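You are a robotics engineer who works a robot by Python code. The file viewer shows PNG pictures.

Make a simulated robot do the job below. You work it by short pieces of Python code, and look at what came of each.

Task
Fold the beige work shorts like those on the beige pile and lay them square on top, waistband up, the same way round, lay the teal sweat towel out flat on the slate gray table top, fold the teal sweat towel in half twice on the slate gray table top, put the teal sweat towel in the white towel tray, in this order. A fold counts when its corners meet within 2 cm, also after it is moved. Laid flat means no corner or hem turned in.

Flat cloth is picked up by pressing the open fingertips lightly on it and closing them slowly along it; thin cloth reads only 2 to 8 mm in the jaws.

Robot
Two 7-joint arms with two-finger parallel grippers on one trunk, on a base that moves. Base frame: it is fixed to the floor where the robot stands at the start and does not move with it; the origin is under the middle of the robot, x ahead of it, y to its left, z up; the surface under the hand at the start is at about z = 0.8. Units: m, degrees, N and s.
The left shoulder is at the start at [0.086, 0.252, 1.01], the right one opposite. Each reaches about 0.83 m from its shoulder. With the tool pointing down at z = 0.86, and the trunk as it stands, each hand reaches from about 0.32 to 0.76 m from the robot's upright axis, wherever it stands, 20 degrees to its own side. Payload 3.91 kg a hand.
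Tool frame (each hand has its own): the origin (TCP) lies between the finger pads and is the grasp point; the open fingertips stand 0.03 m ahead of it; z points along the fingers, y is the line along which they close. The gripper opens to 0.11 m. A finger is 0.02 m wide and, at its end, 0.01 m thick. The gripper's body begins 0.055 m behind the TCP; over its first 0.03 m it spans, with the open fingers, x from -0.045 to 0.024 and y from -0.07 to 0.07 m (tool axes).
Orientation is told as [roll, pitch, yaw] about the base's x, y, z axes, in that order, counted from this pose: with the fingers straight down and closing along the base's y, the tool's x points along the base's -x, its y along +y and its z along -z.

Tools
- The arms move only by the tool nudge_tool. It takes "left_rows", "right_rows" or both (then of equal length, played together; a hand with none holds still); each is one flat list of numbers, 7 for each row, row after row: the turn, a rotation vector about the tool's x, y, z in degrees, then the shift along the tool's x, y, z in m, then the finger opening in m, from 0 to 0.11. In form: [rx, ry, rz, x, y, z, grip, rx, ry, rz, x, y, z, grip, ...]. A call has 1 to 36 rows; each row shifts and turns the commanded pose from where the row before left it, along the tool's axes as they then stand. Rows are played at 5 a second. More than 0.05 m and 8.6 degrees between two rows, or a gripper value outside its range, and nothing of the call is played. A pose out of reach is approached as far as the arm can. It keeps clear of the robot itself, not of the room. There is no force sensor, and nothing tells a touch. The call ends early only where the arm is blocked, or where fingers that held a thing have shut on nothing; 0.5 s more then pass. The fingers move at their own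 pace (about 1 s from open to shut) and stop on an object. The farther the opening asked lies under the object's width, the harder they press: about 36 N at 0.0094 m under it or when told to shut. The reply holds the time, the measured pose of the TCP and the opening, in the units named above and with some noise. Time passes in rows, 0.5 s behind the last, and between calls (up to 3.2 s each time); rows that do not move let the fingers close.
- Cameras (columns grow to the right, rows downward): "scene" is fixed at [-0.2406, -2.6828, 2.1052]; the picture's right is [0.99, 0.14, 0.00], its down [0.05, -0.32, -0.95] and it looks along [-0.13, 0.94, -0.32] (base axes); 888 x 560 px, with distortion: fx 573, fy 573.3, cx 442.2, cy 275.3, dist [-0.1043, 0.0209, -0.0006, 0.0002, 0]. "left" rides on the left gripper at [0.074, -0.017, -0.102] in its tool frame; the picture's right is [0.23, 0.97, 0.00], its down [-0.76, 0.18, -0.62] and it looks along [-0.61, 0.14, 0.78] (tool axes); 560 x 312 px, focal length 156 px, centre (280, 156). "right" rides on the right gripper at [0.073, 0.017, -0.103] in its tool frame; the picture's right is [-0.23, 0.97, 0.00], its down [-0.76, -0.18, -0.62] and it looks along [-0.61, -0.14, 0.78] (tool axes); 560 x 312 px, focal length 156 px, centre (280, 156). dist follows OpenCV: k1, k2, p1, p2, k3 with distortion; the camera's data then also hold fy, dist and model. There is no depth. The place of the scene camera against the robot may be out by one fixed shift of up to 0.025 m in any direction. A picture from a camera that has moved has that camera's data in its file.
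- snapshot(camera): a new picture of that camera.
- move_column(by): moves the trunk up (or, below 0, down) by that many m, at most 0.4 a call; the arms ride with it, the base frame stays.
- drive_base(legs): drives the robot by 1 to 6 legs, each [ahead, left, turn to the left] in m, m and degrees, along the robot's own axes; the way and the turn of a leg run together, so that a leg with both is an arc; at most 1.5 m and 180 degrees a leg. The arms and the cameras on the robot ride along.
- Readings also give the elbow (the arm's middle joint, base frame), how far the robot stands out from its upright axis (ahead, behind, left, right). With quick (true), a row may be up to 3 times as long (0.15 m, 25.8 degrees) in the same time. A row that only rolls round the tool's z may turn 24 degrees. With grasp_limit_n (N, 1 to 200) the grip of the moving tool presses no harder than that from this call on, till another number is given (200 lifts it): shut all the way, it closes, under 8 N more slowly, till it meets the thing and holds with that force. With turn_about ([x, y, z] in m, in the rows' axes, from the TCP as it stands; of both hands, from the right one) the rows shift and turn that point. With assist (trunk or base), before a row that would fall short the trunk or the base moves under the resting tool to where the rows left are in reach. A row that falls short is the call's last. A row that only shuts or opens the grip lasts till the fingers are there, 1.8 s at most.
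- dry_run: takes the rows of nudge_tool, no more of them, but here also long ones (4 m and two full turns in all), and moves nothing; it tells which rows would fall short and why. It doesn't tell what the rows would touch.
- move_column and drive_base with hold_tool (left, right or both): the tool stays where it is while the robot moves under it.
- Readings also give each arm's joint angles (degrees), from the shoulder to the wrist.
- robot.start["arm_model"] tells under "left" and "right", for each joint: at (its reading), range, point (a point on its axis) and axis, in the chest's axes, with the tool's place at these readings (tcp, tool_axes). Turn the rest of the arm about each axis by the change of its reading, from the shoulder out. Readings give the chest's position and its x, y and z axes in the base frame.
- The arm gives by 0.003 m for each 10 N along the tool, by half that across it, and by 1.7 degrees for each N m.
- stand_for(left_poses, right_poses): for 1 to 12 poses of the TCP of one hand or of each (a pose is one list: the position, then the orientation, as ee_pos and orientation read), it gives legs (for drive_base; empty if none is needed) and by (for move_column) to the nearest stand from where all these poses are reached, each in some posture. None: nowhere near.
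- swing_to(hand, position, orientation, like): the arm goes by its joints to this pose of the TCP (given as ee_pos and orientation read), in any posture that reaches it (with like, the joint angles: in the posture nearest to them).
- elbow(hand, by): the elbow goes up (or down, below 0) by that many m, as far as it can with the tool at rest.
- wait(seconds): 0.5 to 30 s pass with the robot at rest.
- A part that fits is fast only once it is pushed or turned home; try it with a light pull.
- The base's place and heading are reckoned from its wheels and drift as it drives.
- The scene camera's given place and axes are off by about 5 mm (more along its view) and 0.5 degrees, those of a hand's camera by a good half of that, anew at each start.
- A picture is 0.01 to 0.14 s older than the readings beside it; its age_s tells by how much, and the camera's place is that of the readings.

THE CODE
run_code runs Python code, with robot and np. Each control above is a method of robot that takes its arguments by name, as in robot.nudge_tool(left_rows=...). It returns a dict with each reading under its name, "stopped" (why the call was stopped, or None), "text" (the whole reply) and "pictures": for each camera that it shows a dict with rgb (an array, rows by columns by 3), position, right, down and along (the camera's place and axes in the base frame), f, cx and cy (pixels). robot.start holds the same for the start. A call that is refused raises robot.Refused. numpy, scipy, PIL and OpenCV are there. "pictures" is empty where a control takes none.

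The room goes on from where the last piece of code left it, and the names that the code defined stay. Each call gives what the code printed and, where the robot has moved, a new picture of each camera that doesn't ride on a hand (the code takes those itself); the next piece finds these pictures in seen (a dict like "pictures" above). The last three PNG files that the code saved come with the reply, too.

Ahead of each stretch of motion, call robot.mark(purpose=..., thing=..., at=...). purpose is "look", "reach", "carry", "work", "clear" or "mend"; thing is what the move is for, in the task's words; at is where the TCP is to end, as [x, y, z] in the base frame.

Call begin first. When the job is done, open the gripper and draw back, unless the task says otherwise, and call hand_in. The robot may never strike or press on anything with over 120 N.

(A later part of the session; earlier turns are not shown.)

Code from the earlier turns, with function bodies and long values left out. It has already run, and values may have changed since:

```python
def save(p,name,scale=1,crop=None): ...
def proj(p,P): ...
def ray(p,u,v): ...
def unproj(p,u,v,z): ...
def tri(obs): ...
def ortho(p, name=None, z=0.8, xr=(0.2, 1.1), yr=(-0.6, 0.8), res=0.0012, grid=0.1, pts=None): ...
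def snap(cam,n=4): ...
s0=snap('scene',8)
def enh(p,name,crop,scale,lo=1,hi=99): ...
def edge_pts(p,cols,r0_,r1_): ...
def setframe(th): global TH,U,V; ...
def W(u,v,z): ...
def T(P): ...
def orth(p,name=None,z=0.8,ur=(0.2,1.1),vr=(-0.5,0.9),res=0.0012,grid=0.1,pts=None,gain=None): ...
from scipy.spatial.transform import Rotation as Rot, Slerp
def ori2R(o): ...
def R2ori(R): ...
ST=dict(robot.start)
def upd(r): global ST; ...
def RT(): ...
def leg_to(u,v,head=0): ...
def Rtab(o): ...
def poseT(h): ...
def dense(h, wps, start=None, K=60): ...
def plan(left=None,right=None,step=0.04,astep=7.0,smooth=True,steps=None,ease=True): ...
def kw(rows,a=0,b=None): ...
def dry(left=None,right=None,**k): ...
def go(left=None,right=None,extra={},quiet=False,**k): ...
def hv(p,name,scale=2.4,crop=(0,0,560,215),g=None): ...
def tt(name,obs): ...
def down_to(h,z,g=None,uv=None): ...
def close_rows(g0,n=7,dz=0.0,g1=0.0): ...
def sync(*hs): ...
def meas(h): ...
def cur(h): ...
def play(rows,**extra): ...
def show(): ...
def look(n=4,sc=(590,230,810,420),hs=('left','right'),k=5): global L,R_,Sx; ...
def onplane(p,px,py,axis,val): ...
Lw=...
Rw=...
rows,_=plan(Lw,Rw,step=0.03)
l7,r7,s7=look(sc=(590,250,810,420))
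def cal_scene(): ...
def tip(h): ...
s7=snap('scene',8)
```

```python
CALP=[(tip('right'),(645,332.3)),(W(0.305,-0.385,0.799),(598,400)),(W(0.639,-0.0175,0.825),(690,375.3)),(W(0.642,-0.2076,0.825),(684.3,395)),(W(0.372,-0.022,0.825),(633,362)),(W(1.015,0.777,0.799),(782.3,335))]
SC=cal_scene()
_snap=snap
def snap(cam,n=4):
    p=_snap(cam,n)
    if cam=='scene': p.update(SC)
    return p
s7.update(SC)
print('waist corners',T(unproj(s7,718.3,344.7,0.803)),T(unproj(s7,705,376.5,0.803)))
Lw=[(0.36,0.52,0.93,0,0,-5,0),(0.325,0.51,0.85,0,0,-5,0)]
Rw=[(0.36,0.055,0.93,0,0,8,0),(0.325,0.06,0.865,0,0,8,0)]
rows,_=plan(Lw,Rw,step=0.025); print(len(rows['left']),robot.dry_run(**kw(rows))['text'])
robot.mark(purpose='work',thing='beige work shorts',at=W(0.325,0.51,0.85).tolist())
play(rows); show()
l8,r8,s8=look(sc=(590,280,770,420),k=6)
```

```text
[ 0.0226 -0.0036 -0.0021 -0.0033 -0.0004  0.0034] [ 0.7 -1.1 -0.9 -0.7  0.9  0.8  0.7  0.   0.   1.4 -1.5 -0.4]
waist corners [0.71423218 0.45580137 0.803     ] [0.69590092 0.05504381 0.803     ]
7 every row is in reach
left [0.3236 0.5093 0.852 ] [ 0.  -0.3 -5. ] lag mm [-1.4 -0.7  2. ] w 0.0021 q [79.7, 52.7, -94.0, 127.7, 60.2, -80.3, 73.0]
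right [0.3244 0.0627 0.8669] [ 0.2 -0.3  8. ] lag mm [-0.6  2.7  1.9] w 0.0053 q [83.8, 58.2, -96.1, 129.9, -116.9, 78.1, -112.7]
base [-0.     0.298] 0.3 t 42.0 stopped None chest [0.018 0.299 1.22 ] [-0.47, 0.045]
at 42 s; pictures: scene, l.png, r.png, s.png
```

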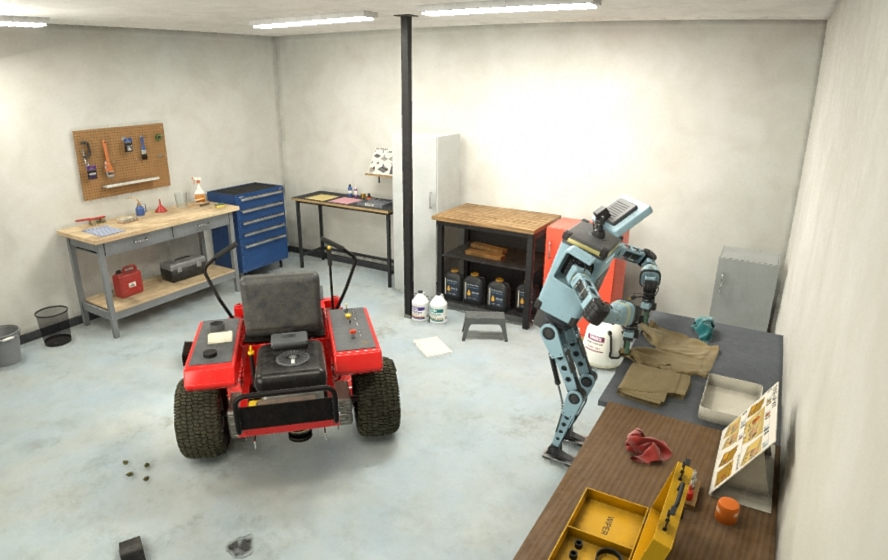

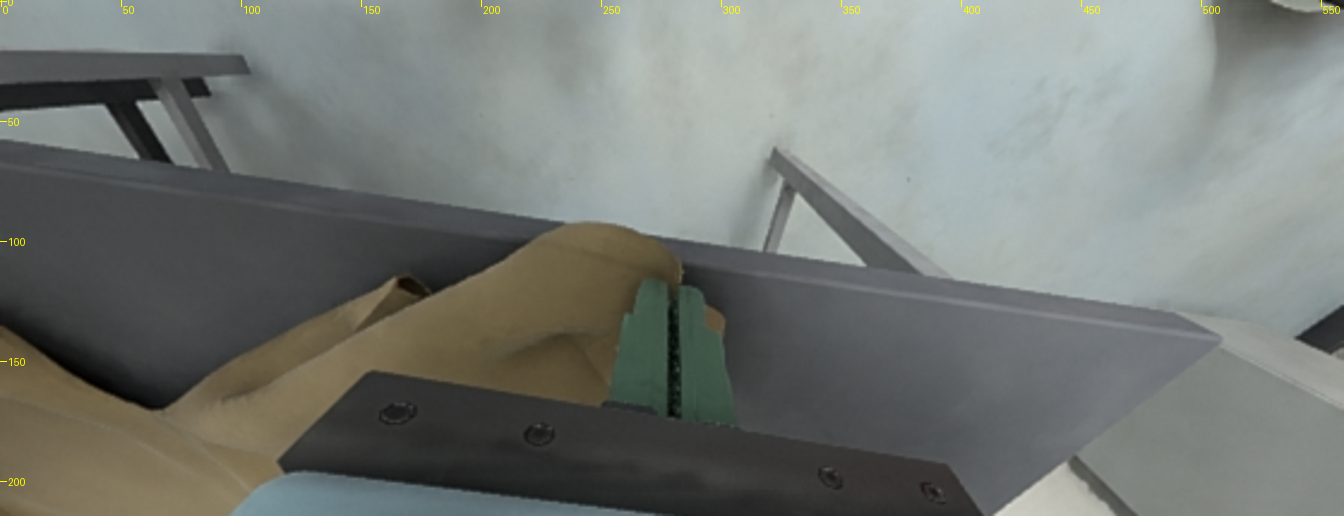

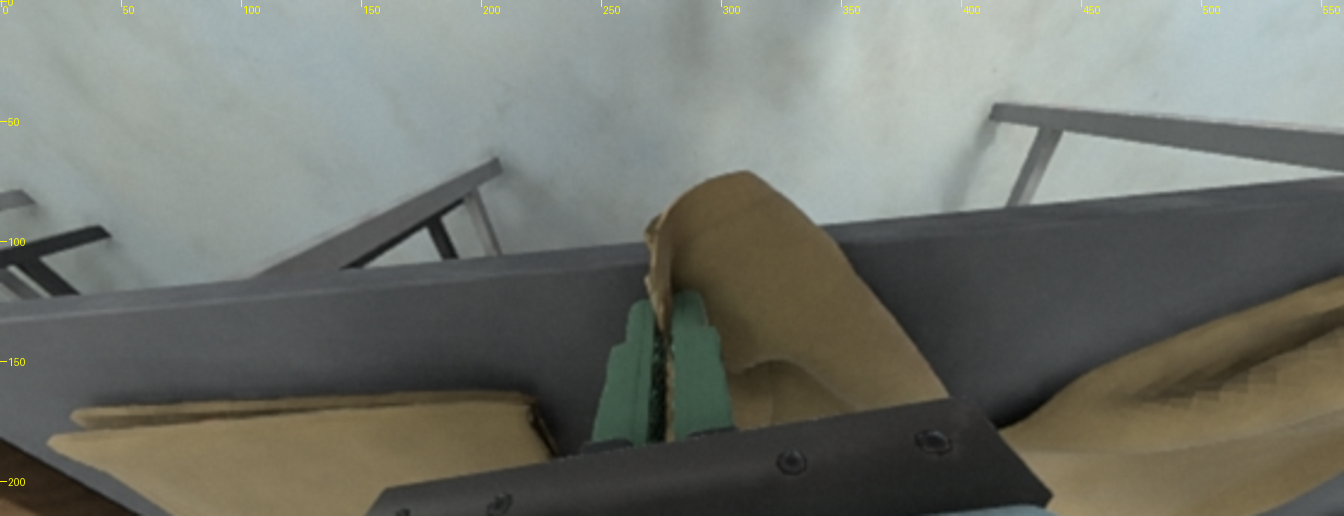

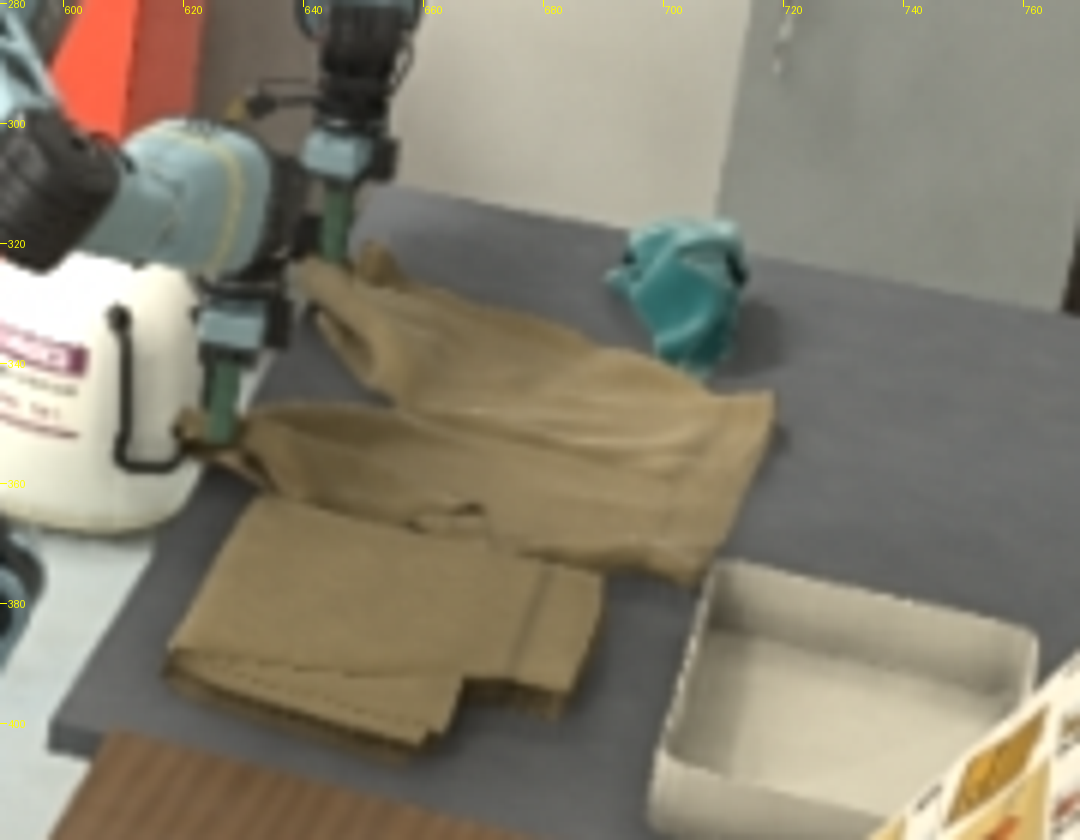

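```python
robot.mark(purpose='clear',thing='beige work shorts',at=W(0.33,0.51,0.93).tolist())
rows={h:np.array([[0,0,0,0,0,0,0.06]],float) for h in('left','right')}
play(rows)
robot.mark(purpose='reach',thing='beige work shorts',at=W(0.56,0.44,1.04).tolist())
Lw=[(0.335,0.51,0.93,0,0,-5,0.07),(0.44,0.48,1.02,0,-3,-3,0.07),(0.56,0.44,1.04,0,-5,0,0.07)]
Rw=[(0.335,0.06,0.945,0,0,8,0.07),(0.44,0.065,1.02,0,-3,4,0.07),(0.56,0.07,1.04,0,-5,0,0.07)]
go(Lw,Rw); sync()
l9,r9,s9=look(sc=(590,280,770,420),k=6)
orth(l9,'l.png',z=0.803,ur=(0.3,0.9),vr=(-0.1,0.7),res=0.0007,grid=0.05,gain=(30,190))
orth(r9,'r.png',z=0.803,ur=(0.3,0.9),vr=(-0.35,0.6),res=0.0007,grid=0.05,gain=(30,190))
```

```text
left [0.5586 0.4399 1.0421] [-0.2 -5.1  0.1] lag mm [-1.4 -0.1  2.1] w 0.0683 q [103.4, 27.0, -81.2, 83.5, 81.6, -93.6, 55.5]
right [0.5591 0.0718 1.0423] [ 0.2 -5.  -0.1] lag mm [-0.9  1.8  2.3] w 0.0686 q [105.2, 38.7, -84.0, 87.0, -95.5, 91.1, -131.8]
base [-0.001  0.298] 0.3 t 45.6 stopped None chest [0.018 0.299 1.221] [-0.47, 0.045]
at 46 s; pictures: scene, s.png, l.png, r.png
```

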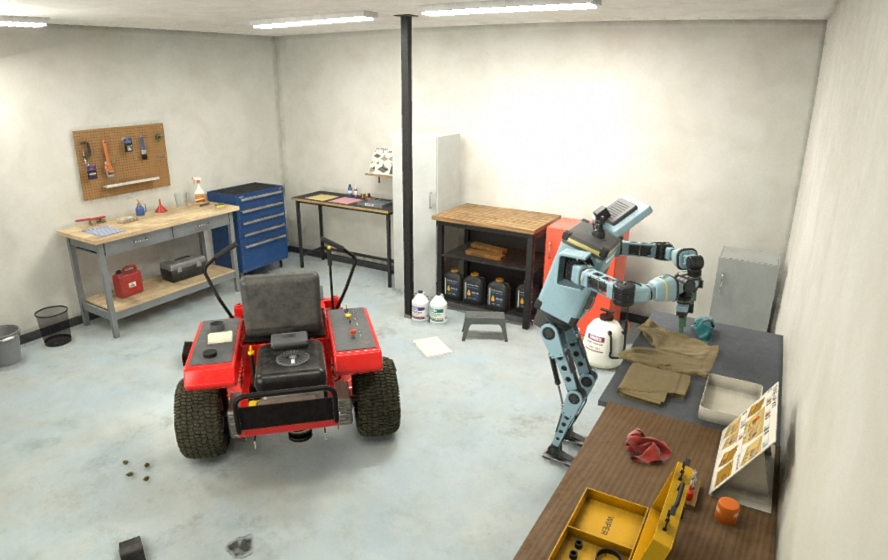

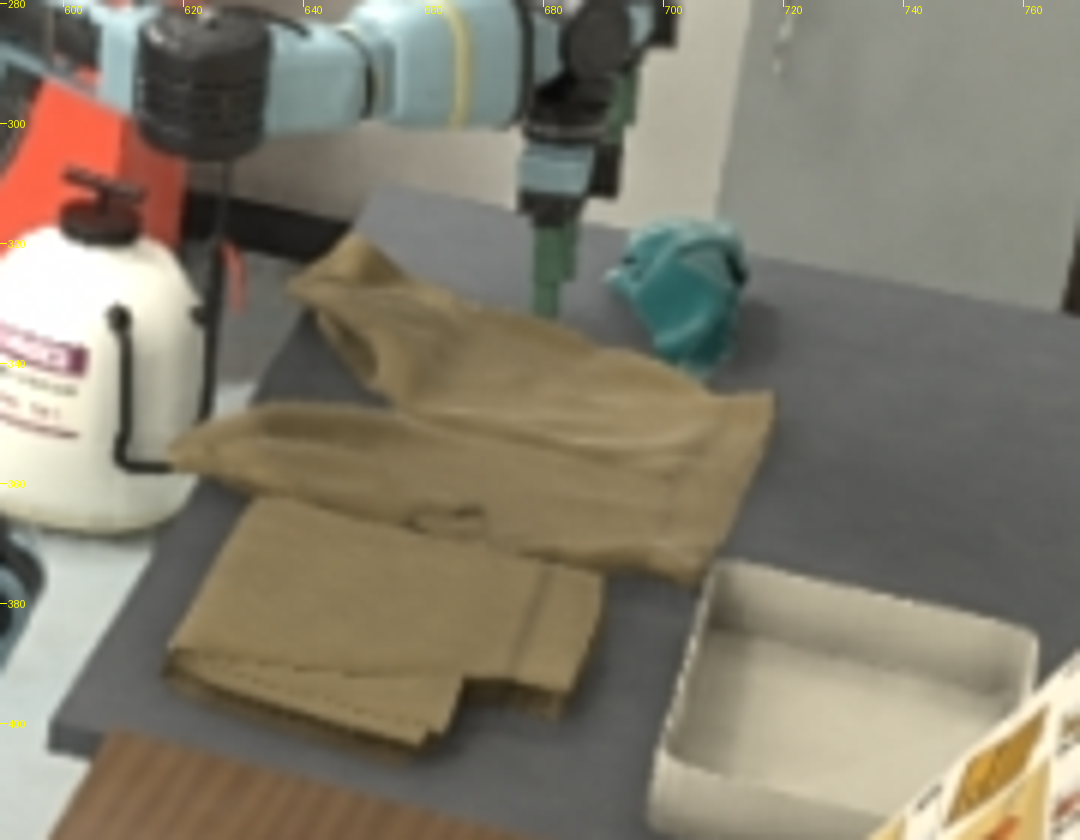

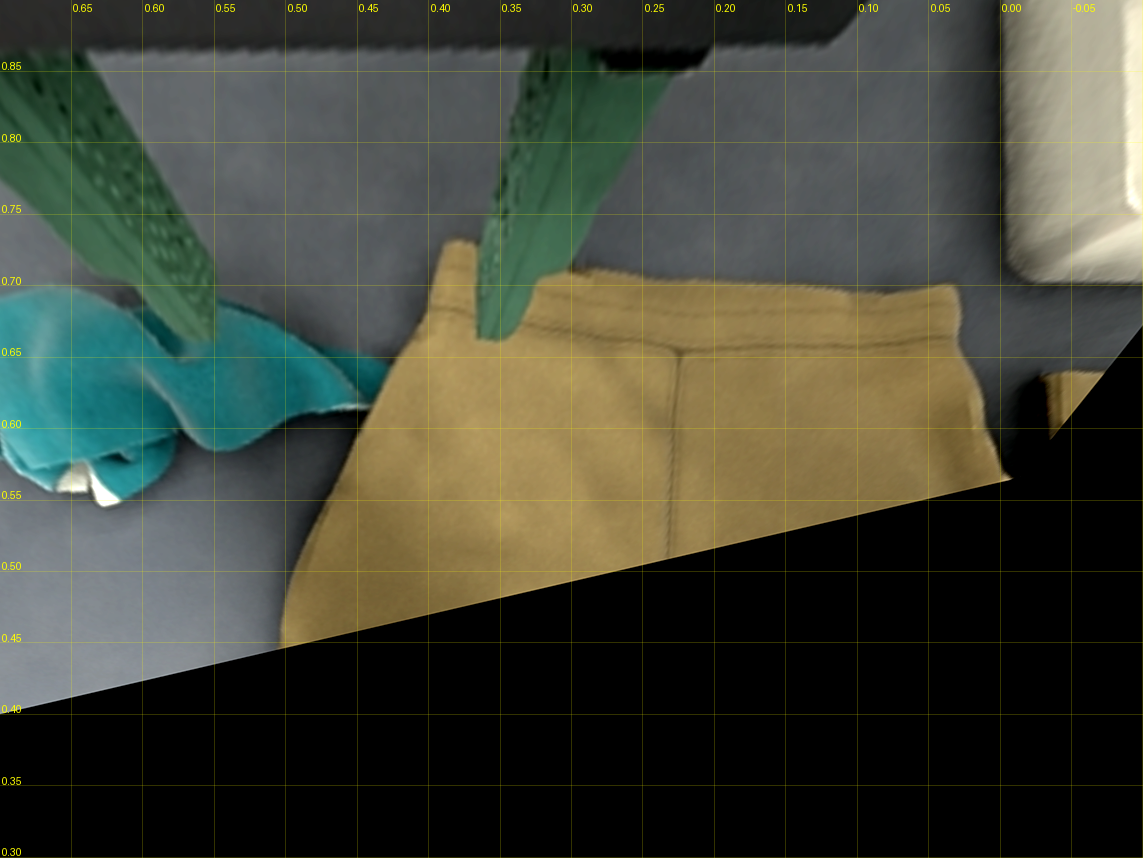

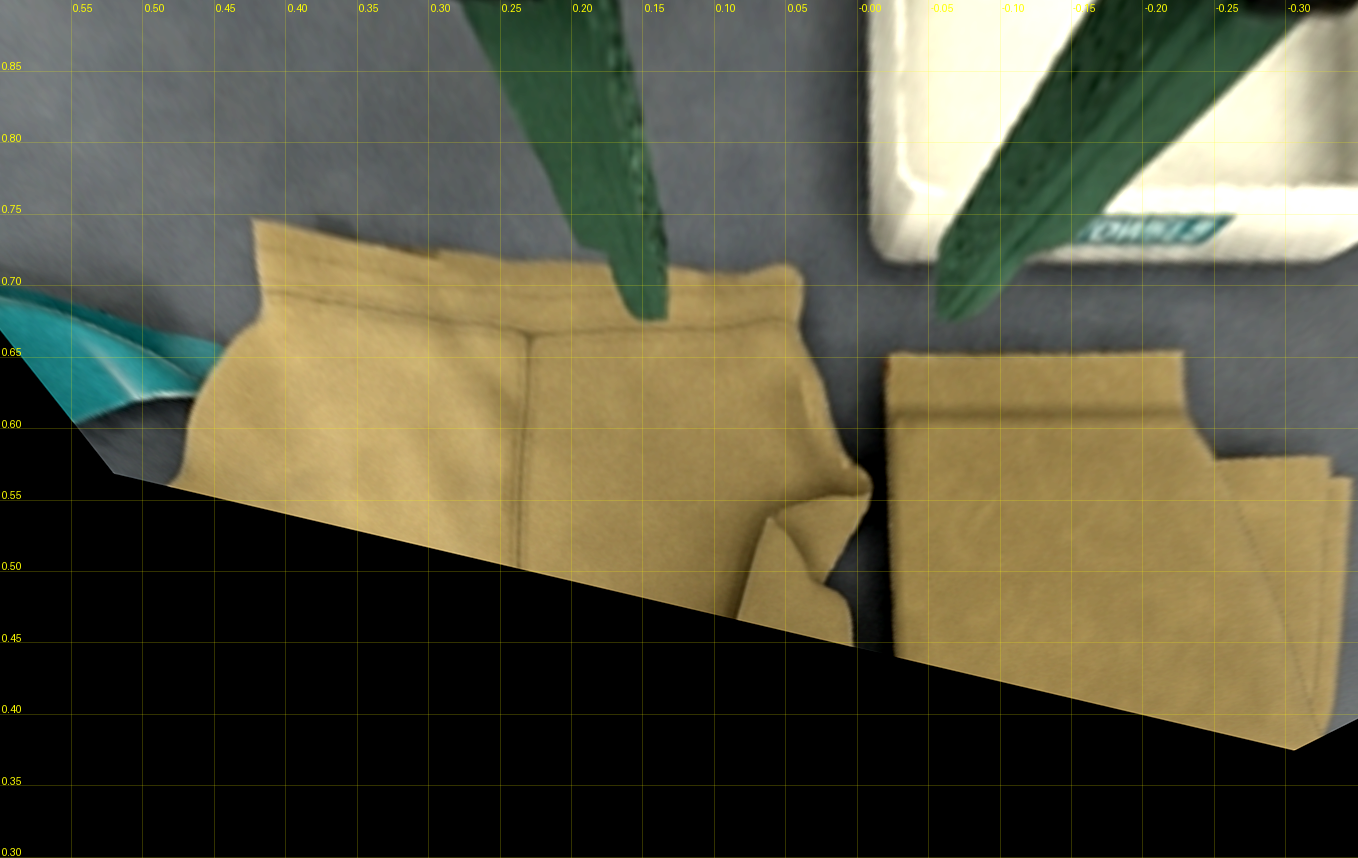

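```python
def o2px(p,u,v,z=0.803): return tuple(proj(p,W(u,v,z)))
tt('WL',[(l9,*o2px(l9,0.731,0.389)),(r9,*o2px(r9,0.746,0.423))])
tt('WL band',[(l9,*o2px(l9,0.683,0.399)),(r9,*o2px(r9,0.695,0.416))])
tt('WR',[(l9,*o2px(l9,0.699,0.031)),(r9,*o2px(r9,0.713,0.041))])
tt('WR band',[(l9,*o2px(l9,0.663,0.030)),(r9,*o2px(r9,0.675,0.040))])
tt('centre T',[(l9,*o2px(l9,0.654,0.224)),(r9,*o2px(r9,0.665,0.229))])
hv(r9,'r.png',4,(60,20,390,190)); hv(l9,'l.png',4,(0,20,330,190))
hv(s9,'s.png',10,(680,360,780,435))
```

```text
WL [0.7161 0.3913 0.8314] [0.0055, 0.0055]
WL band [0.68   0.3997 0.8172] [0.0049, 0.0049]
WR [0.6962 0.0436 0.8171] [0.0056, 0.0056]
WR band [0.6613 0.0424 0.8163] [0.0051, 0.0051]
centre T [0.6564 0.2258 0.8085] [0.0048, 0.0048]
at 46 s; pictures: r.png, l.png, s.png
```

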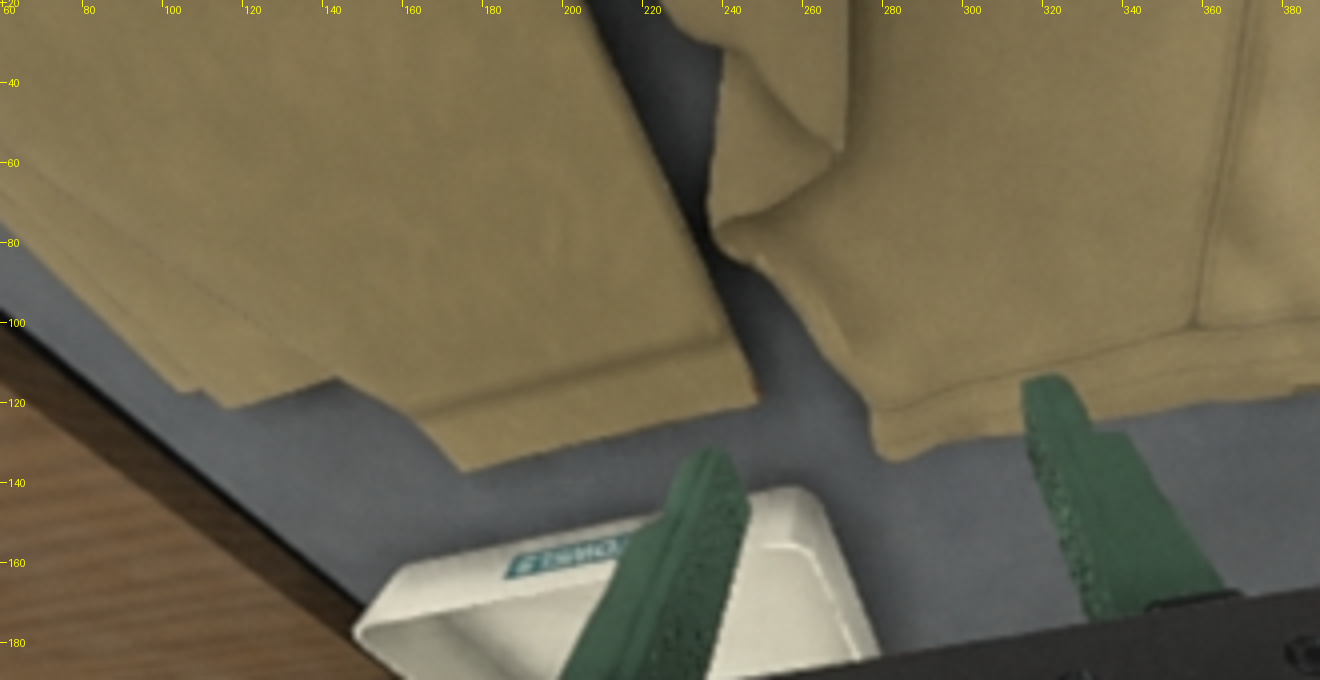

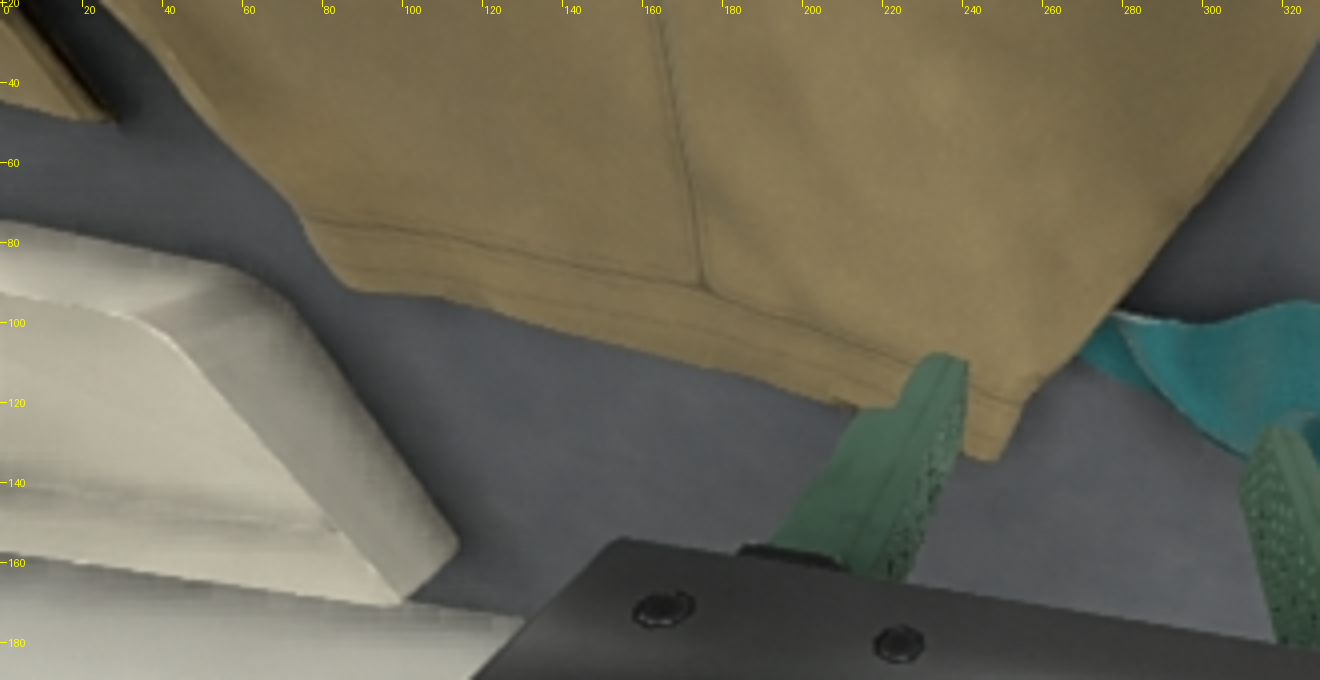

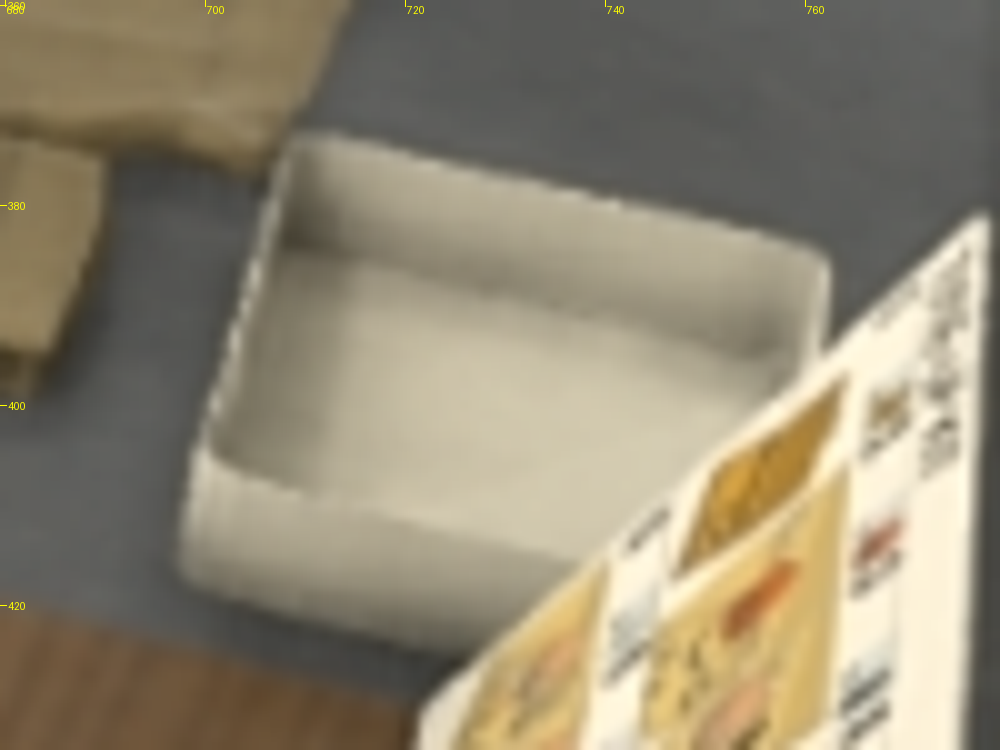

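```python
robot.mark(purpose='reach',thing='beige work shorts',at=W(0.694,0.386,0.832).tolist())
Lw=[(0.675,0.392,0.93,0,-2,-10,0.05),(0.694,0.386,0.872,0,0,-12,0.05)]
Rw=[(0.668,0.054,0.93,0,-2,0,0.05),(0.683,0.052,0.872,0,0,0,0.05)]
rows,_=plan(Lw,Rw); print(robot.dry_run(**kw(rows))['text']); play(rows); show()
def tips(h,w=None):
    p,R=meas(h); w=ST[h+'_gripper_width'] if w is None else w
    return [T(p+R@np.array([sx*0.01,sy*(w/2+k*0.01),0.03])) for sy in(-1,1) for k in (0,1) for sx in(-1,1)]
def near(h,name,z=0.806,half=0.09,p=None):
    p=p or snap(h); c=T(meas(h)[0])
    orth(p,name,z=z,ur=(c[0]-half,c[0]+half),vr=(c[1]-half*1.4,c[1]+half*1.4),res=half/350,grid=0.02,pts=tips(h),gain=(30,170)); return p
l10=near('left','l.png',0.815);r10=near('right','r.png',0.815)
```

```text
left hand would fall short: row 4, 5, 6 (row 4: the arm is stretched; short by 0.015 m and 1.0 degrees; the last pose is in reach with the trunk moved by -0.15 m; with assist the robot looks for a place from which the rows are in reach)
right hand would fall short: row 5, 6 (row 5: joint 7 at its end (1 is at the shoulder); short by 0.014 m and 1.0 degrees; the last pose is in reach with the trunk moved by -0.05 m; with assist the robot looks for a place from which the rows are in reach)
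left [0.6636 0.3959 0.9477] [ 0.3 -2.4 -9. ] lag mm [-30.4   9.9  75.7] w 0.0508 q [99.3, -9.7, -78.8, 9.4, 75.6, -81.9, 9.9]
right [0.6664 0.0546 0.9364] [ 0.  -2.3 -0.1] lag mm [-16.6   2.6  64.4] w 0.0504 q [97.9, 16.8, -85.8, 36.2, -97.2, 81.5, -160.2]
base [-0.     0.298] 0.3 t 47.4 stopped None chest [0.018 0.299 1.221] [-0.47, 0.045]
at 47 s; pictures: scene, l.png, r.png
```

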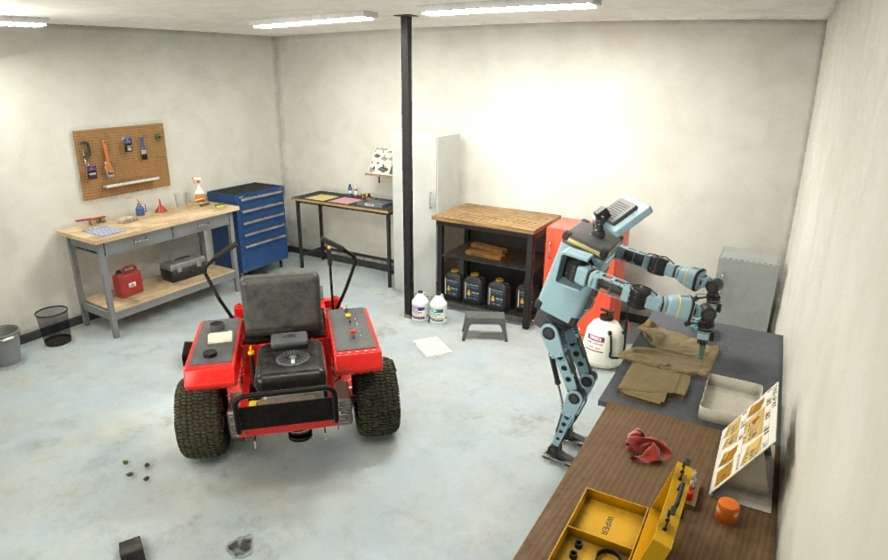

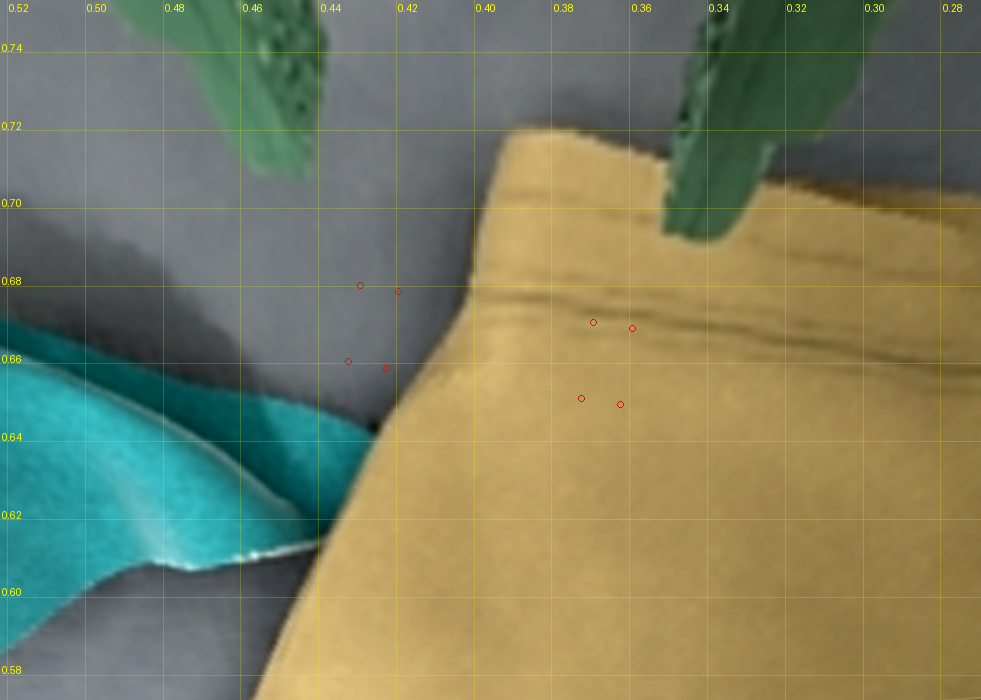

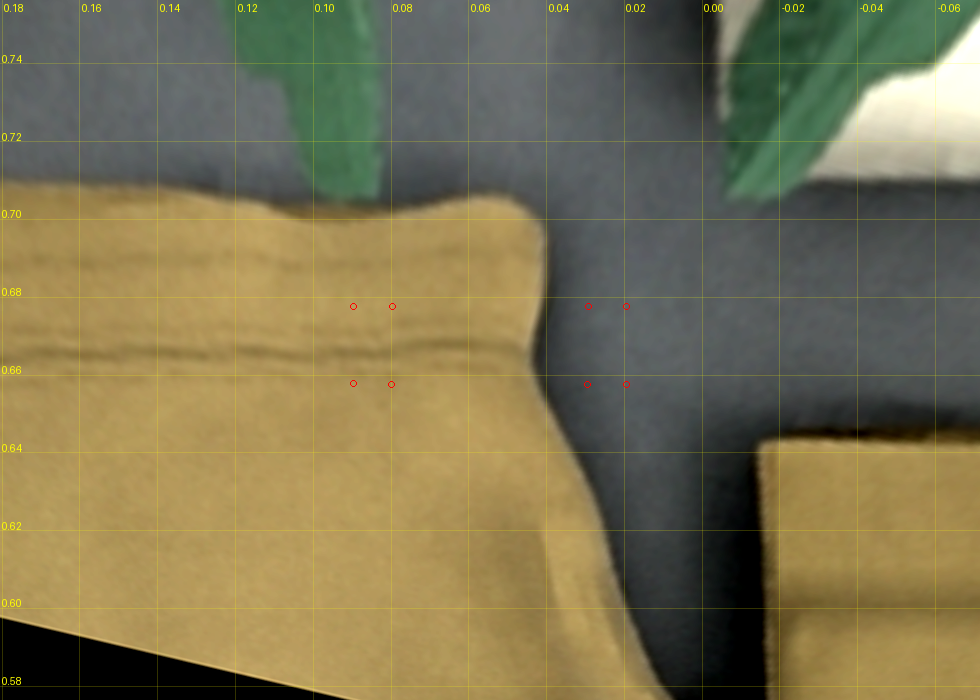

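```python
sync()
from scipy.optimize import least_squares
AM=robot.start['arm_model']
def fk(h,q,full=False):
    m=AM[h]; Rc=np.eye(3); t=np.zeros(3); pts=[]
    for i in range(7):
        a=np.array(m['axis'][i]);a=a/np.linalg.norm(a);p=np.array(m['point'][i])
        pts.append(Rc@p+t)
        Ri=Rot.from_rotvec(a*np.radians(q[i]-m['at'][i])).as_matrix()
        t=t+Rc@(p-Ri@p); Rc=Rc@Ri
    P=Rc@np.array(m['tcp'])+t; Rt=Rc@np.array(m['tool_axes']).T
    return (P,Rt,pts) if full else (P,Rt)
ca=np.array(ST['chest axes']); print(ca, np.degrees(np.arcsin(-ca[0,2])))
for h in('left','right'):
    P,Rt=fk(h,ST[h+'_joint angles']); print(np.array(ST['chest position'])+ca.T@P-ST[h+'_ee_pos'], np.degrees(Rot.from_matrix((ca.T@Rt).T@meas(h)[1]).magnitude()))
TILT=[(1.0216,0.0695,35.2),(1.221,0.019,float(np.degrees(np.arcsin(-ca[0,2]))))]
def chest(bu,bv,head,cz):
    k=(cz-TILT[0][0])/(TILT[1][0]-TILT[0][0]); x=TILT[0][1]+k*(TILT[1][1]-TILT[0][1]); tl=TILT[0][2]+k*(TILT[1][2]-TILT[0][2])
    Rz=Rot.from_euler('z',head,degrees=True).as_matrix()
    return np.array([bu,bv,0])+Rz@np.array([x,0,cz]), Rz@Rot.from_euler('y',tl,degrees=True).as_matrix()
def ik(h,w,stand,q0=None):
    c,Rc=chest(*stand); lo,hi=np.array(AM[h]['range']).T; lo=lo+2;hi=hi-2; lo[3]=20
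    q0=np.clip(np.array(q0 if q0 is not None else NOM[h],float),lo+.01,hi-.01)
    Pt=Rc.T@(np.array(w[:3])-c); Rt=Rc.T@ori2R(w[3:6])
    def f(q):
        P,R=fk(h,q); return np.r_[(P-Pt)*1000,np.degrees(Rot.from_matrix(R.T@Rt).as_rotvec())*3,(q-q0)*0.01]
    s=least_squares(f,q0,bounds=(lo,hi)); P,R,pts=fk(h,s.x,True)
    return s.x,float(np.linalg.norm(f(s.x)[:6])),c+Rc@pts[3],c+Rc@pts[5]
NOM={'left':[135,30,-80,85,90,-95,50],'right':[135,30,-85,85,-90,95,-130]}
def chk(h,ws,stand):
    q=None
    for w in ws:
        q,e,el,wr=ik(h,w,stand,q); print('  ',h,np.round(w[:6],3).tolist(),'OK ' if e<1.5 else 'ERR %.0f'%e,q.round(0).astype(int).tolist(),'elb',el.round(2),'wr',wr.round(2))
for stand in[(0,0.3,0,1.12),(0.06,0.3,0,1.12),(0.06,0.3,0,1.07)]:
    print(stand)
    chk('left',[(0.694,0.386,0.83,0,0,-12),(0.55,0.42,1.15,0,-25,0),(0.42,0.45,1.32,0,-60,0),(0.6,0.45,1.1,0,-25,0),(0.77,0.45,0.84,0,-10,0)],stand)
    chk('right',[(0.683,0.052,0.83,0,0,0),(0.55,0.09,1.15,0,-25,0),(0.42,0.12,1.32,0,-60,0),(0.6,0.12,1.1,0,-25,0),(0.77,0.12,0.84,0,-10,0)],stand)
```

```text
[[ 8.846e-01 -3.596e-01 -2.969e-01]
 [ 3.765e-01  9.264e-01 -3.000e-04]
 [ 2.752e-01 -1.115e-01  9.549e-01]] 17.27150472198543
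[1.70581304e-04 3.26128422e-06 6.15301280e-04] 0.087217268991726
[-1.13242987e-04  6.28587244e-04  1.91382371e-05] 0.07746607603827328
(0, 0.3, 0, 1.12)
   left [0.694, 0.386, 0.83, 0.0, 0.0, -12.0] ERR 13 [107, -5, -84, 20, 80, -80, 13] elb [0.39 0.49 1.06] wr [0.68 0.39 1.02]
   left [0.55, 0.42, 1.15, 0.0, -25.0, 0.0] OK  [130, 27, -71, 95, 81, -104, 65] elb [0.36 0.68 1.19] wr [0.47 0.42 1.32]
   left [0.42, 0.45, 1.32, 0.0, -60.0, 0.0] OK  [148, 35, -60, 120, 75, -112, 76] elb [0.3  0.72 1.28] wr [0.26 0.45 1.41]
   left [0.6, 0.45, 1.1, 0.0, -25.0, 0.0] OK  [124, 29, -73, 90, 75, -98, 57] elb [0.36 0.69 1.16] wr [0.52 0.45 1.27]
   left [0.77, 0.45, 0.84, 0.0, -10.0, 0.0] ERR 32 [106, 1, -74, 20, 67, -68, 20] elb [0.39 0.53 1.06] wr [0.69 0.46 1.02]
   right [0.683, 0.052, 0.83, 0.0, 0.0, 0.0] OK  [108, 17, -91, 36, -92, 82, -161] elb [ 0.39 -0.02  1.06] wr [0.68 0.05 1.02]
   right [0.55, 0.09, 1.15, 0.0, -25.0, 0.0] OK  [135, 41, -78, 99, -94, 98, -123] elb [ 0.32 -0.15  1.2 ] wr [0.47 0.09 1.32]
   right [0.42, 0.12, 1.32, 0.0, -60.0, 0.0] OK  [154, 43, -67, 121, -100, 105, -106] elb [ 0.26 -0.16  1.28] wr [0.26 0.12 1.42]
   right [0.6, 0.12, 1.1, 0.0, -25.0, 0.0] OK  [129, 35, -80, 91, -100, 93, -124] elb [ 0.35 -0.12  1.18] wr [0.52 0.12 1.27]
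   right [0.77, 0.12, 0.84, 0.0, -10.0, 0.0] ERR 30 [104, 3, -63, 20, -122, 71, -164] elb [0.39 0.06 1.05] wr [0.69 0.12 1.02]
(0.06, 0.3, 0, 1.12)
   left [0.694, 0.386, 0.83, 0.0, 0.0, -12.0] OK  [108, 9, -91, 52, 85, -83, 31] elb [0.45 0.57 1.06] wr [0.69 0.39 1.02]
   left [0.55, 0.42, 1.15, 0.0, -25.0, 0.0] OK  [136, 32, -76, 108, 89, -102, 75] elb [0.4  0.7  1.22] wr [0.47 0.42 1.32]
   left [0.42, 0.45, 1.32, 0.0, -60.0, 0.0] OK  [159, 37, -63, 126, 88, -111, 84] elb [0.32 0.73 1.31] wr [0.26 0.45 1.41]
   left [0.6, 0.45, 1.1, 0.0, -25.0, 0.0] OK  [130, 36, -79, 104, 82, -96, 68] elb [0.4  0.72 1.18] wr [0.52 0.45 1.27]
   left [0.77, 0.45, 0.84, 0.0, -10.0, 0.0] OK  [107, 7, -86, 35, 78, -75, 28] elb [0.45 0.57 1.06] wr [0.74 0.45 1.03]
   right [0.683, 0.052, 0.83, 0.0, 0.0, 0.0] OK  [109, 31, -94, 67, -93, 81, -144] elb [ 0.42 -0.1   1.07] wr [0.68 0.05 1.02]
   right [0.55, 0.09, 1.15, 0.0, -25.0, 0.0] OK  [139, 46, -79, 112, -88, 99, -115] elb [ 0.35 -0.17  1.21] wr [0.47 0.09 1.32]
   right [0.42, 0.12, 1.32, 0.0, -60.0, 0.0] OK  [162, 44, -66, 127, -90, 107, -99] elb [ 0.3  -0.16  1.3 ] wr [0.26 0.12 1.42]
   right [0.6, 0.12, 1.1, 0.0, -25.0, 0.0] OK  [133, 40, -83, 106, -96, 93, -115] elb [ 0.38 -0.15  1.19] wr [0.52 0.12 1.27]
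   right [0.77, 0.12, 0.84, 0.0, -10.0, 0.0] OK  [108, 12, -89, 38, -99, 74, -152] elb [0.45 0.01 1.07] wr [0.74 0.12 1.03]
(0.06, 0.3, 0, 1.07)
   left [0.694, 0.386, 0.83, 0.0, 0.0, -12.0] OK  [116, 12, -89, 60, 86, -88, 36] elb [0.47 0.59 1.03] wr [0.69 0.39 1.02]
   left [0.55, 0.42, 1.15, 0.0, -25.0, 0.0] OK  [146, 30, -74, 103, 94, -106, 73] elb [0.4  0.69 1.2 ] wr [0.47 0.42 1.32]
   left [0.42, 0.45, 1.32, 0.0, -60.0, 0.0] OK  [168, 35, -61, 117, 90, -113, 79] elb [0.32 0.72 1.28] wr [0.26 0.45 1.41]
   left [0.6, 0.45, 1.1, 0.0, -25.0, 0.0] OK  [140, 34, -77, 102, 87, -101, 66] elb [0.41 0.72 1.16] wr [0.52 0.45 1.27]
   left [0.77, 0.45, 0.84, 0.0, -10.0, 0.0] OK  [116, 13, -87, 46, 80, -80, 34] elb [0.46 0.6  1.04] wr [0.74 0.45 1.03]
   right [0.683, 0.052, 0.83, 0.0, 0.0, 0.0] OK  [118, 35, -92, 73, -92, 86, -141] elb [ 0.43 -0.12  1.04] wr [0.68 0.05 1.02]
   right [0.55, 0.09, 1.15, 0.0, -25.0, 0.0] OK  [148, 44, -76, 107, -84, 104, -116] elb [ 0.36 -0.16  1.18] wr [0.47 0.09 1.32]
   right [0.42, 0.12, 1.32, 0.0, -60.0, 0.0] OK  [168, 40, -61, 118, -89, 113, -105] elb [ 0.31 -0.15  1.27] wr [0.26 0.12 1.42]
   right [0.6, 0.12, 1.1, 0.0, -25.0, 0.0] OK  [140, 39, -77, 103, -93, 100, -117] elb [ 0.4  -0.14  1.16] wr [0.52 0.12 1.27]
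   right [0.77, 0.12, 0.84, 0.0, -10.0, 0.0] OK  [116, 17, -87, 49, -100, 80, -147] elb [ 0.46 -0.02  1.04] wr [0.74 0.12 1.03]
at 47 s; pictures: none, as the robot has not moved
```

```python
def go(left=None,right=None,extra={},quiet=False,force=False,**k):
    rows,_=plan(left,right,**k)
    t=robot.dry_run(**kw(rows,0,36))['text']
    if 'every row is in reach' not in t and not force:
        print('NOT PLAYED:',t); return None
    r=play(rows,**extra)
    if not quiet: show()
    return r
robot.mark(purpose='reach',thing='beige work shorts',at=W(0.694,0.386,0.832).tolist())
upd(robot.move_column(by=-0.10,hold_tool='both')); show()
upd(robot.drive_base(legs=[[0.07,0,0]],hold_tool='both')); show(); sync()
Lw=[(0.694,0.389,0.875,0,0,-12,0.05),(0.695,0.388,0.845,0,0,-12,0.05),(0.695,0.388,0.830,0,0,-12,0.05)]
Rw=[(0.683,0.051,0.875,0,0,0,0.05),(0.684,0.051,0.845,0,0,0,0.05),(0.684,0.051,0.830,0,0,0,0.05)]
go(Lw,Rw,steps=[0.035,0.02,0.01])
l10=snap('left');r10=snap('right');hv(l10,'l.png');hv(r10,'r.png')
```

```text
left [0.6633 0.3957 0.947 ] [ 0.3 -2.3 -8.9] lag mm [-0.3 -0.2 -0.7] w 0.0508 q [100.9, -13.1, -83.0, 2.2, 80.6, -81.3, 6.3]
right [0.6657 0.0536 0.9353] [-0.  -2.3 -0.2] lag mm [-0.7 -0.9 -1.1] w 0.0504 q [98.6, 17.9, -85.8, 38.3, -97.4, 81.8, -159.1]
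base [-0.     0.298] 0.3 t 48.5 stopped None chest [0.02  0.299 1.217] [-0.466, 0.049]
left [0.6648 0.3954 0.9469] [ 0.3 -2.3 -8.9] lag mm [ 1.2 -0.5 -0.8] w 0.0508 q [100.9, -13.3, -83.0, 1.8, 80.6, -81.2, 6.2]
right [0.6659 0.0538 0.9356] [-0.  -2.3 -0.2] lag mm [-0.6 -0.8 -0.8] w 0.0504 q [98.6, 18.3, -85.8, 39.3, -97.4, 81.8, -158.6]
base [-0.002  0.295] 0.3 t 49.2 stopped None chest [0.021 0.298 1.217] [-0.466, 0.048]
NOT PLAYED: left hand would fall short: row 1, 2, 3, 4, 6 (row 1: the arm is stretched; short by 0.022 m and 1.0 degrees; the last pose is in reach with the trunk moved by -0.15 m; with assist the robot looks for a place from which the rows are in reach)
right hand would fall short: row 2, 3, 4, 5 (row 2: joint 7 at its end (1 is at the shoulder); short by 0.013 m and 1.0 degrees; the last pose is in reach with the trunk moved by -0.05 m; with assist the robot looks for a place from which the rows are in reach)
at 49 s; pictures: scene, l.png, r.png
```

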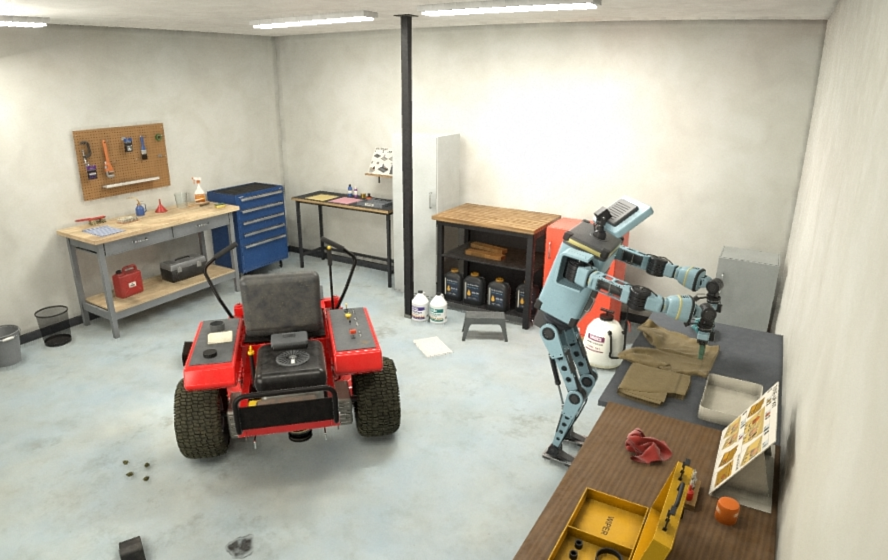

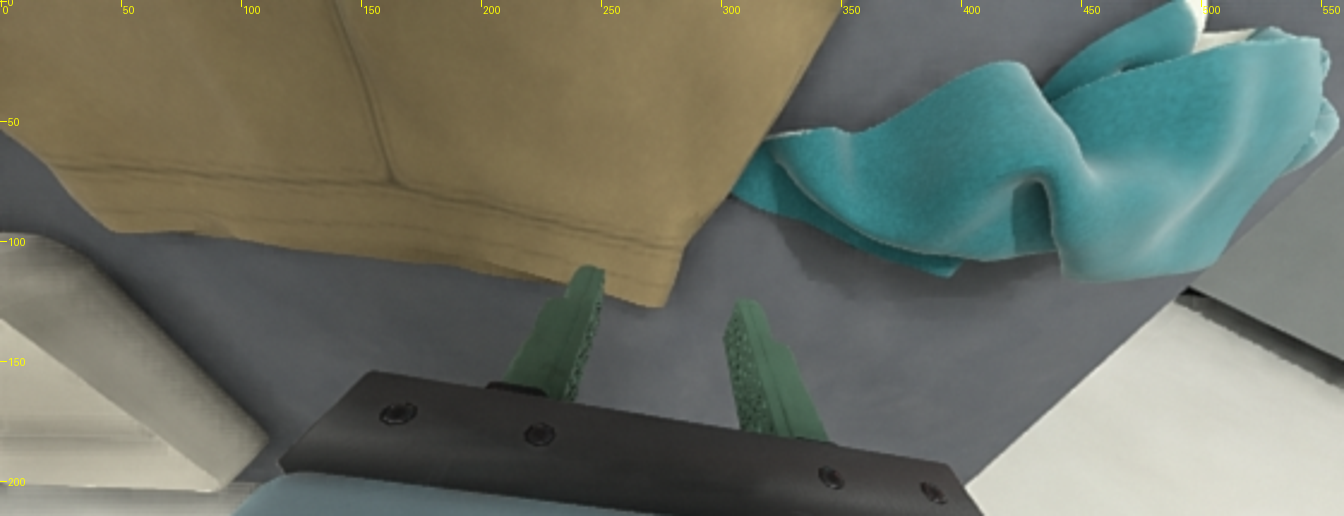

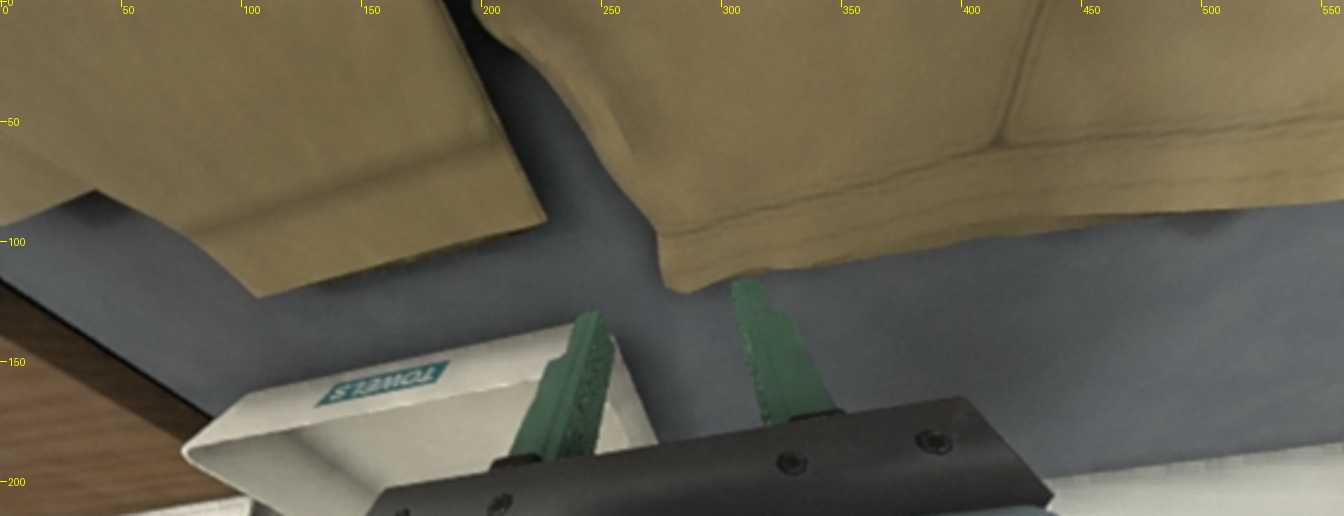

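```python
print(ST['text'][:400])
robot.mark(purpose='reach',thing='beige work shorts',at=W(0.694,0.386,0.832).tolist())
r=upd(robot.drive_base(legs=[[0.075,0,0]])); print(r['text'][:200]); show(); sync()
Lw=[(0.69,0.389,0.975,0,0,-12,0.05)]
Rw=[(0.68,0.051,0.975,0,0,0,0.05)]
r=go(Lw,Rw)
```

```text
time: 49.2
left_ee_pos: [0.7651, 0.1136, 0.9469]
left_orientation: [0.3, -2.3, -31.2]
left_gripper_width: 0.0508
left_joint angles: [100.9, -13.3, -83.0, 1.8, 80.6, -81.2, 6.2]
left_elbow: [0.4971, 0.278, 1.1759]
right_ee_pos: [0.6365, -0.2029, 0.9356]
right_orientation: [0.0, -2.3, -22.5]
right_gripper_width: 0.0504
right_joint angles: [98.6, 18.3, -85.8, 39.3, -97.4, 81.8, -158.6]
right_elbow: [
time: 50.6
left_ee_pos: [0.8361, 0.0844, 0.9459]
left_orientation: [0.3, -2.3, -31.3]
left_gripper_width: 0.0508
left_joint angles: [100.9, -13.3, -83.0, 1.8, 80.6, -81.2, 6.2]
left_elbow: [0.568, 0.2
left [0.7415 0.3954 0.9459] [ 0.3 -2.3 -9. ] lag mm [76.8 -0.1 -1. ] w 0.0508 q [100.9, -13.3, -83.0, 1.8, 80.6, -81.2, 6.2]
right [0.7426 0.0539 0.9345] [-0.  -2.3 -0.2] lag mm [76.7  0.1 -1.1] w 0.0504 q [98.6, 18.3, -85.8, 39.3, -97.4, 81.8, -158.6]
base [0.077 0.298] 0.4 t 50.6 stopped None chest [0.099 0.299 1.217] [-0.466, 0.048]
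NOT PLAYED: left hand would fall short: row 1, 2 (row 1: joint 4 at its end (1 is at the shoulder); short by 0.029 m and 2.0 degrees; another posture of the arm reaches the last pose; with assist the robot looks for a place from which the rows are in reach)
at 51 s; pictures: scene
```

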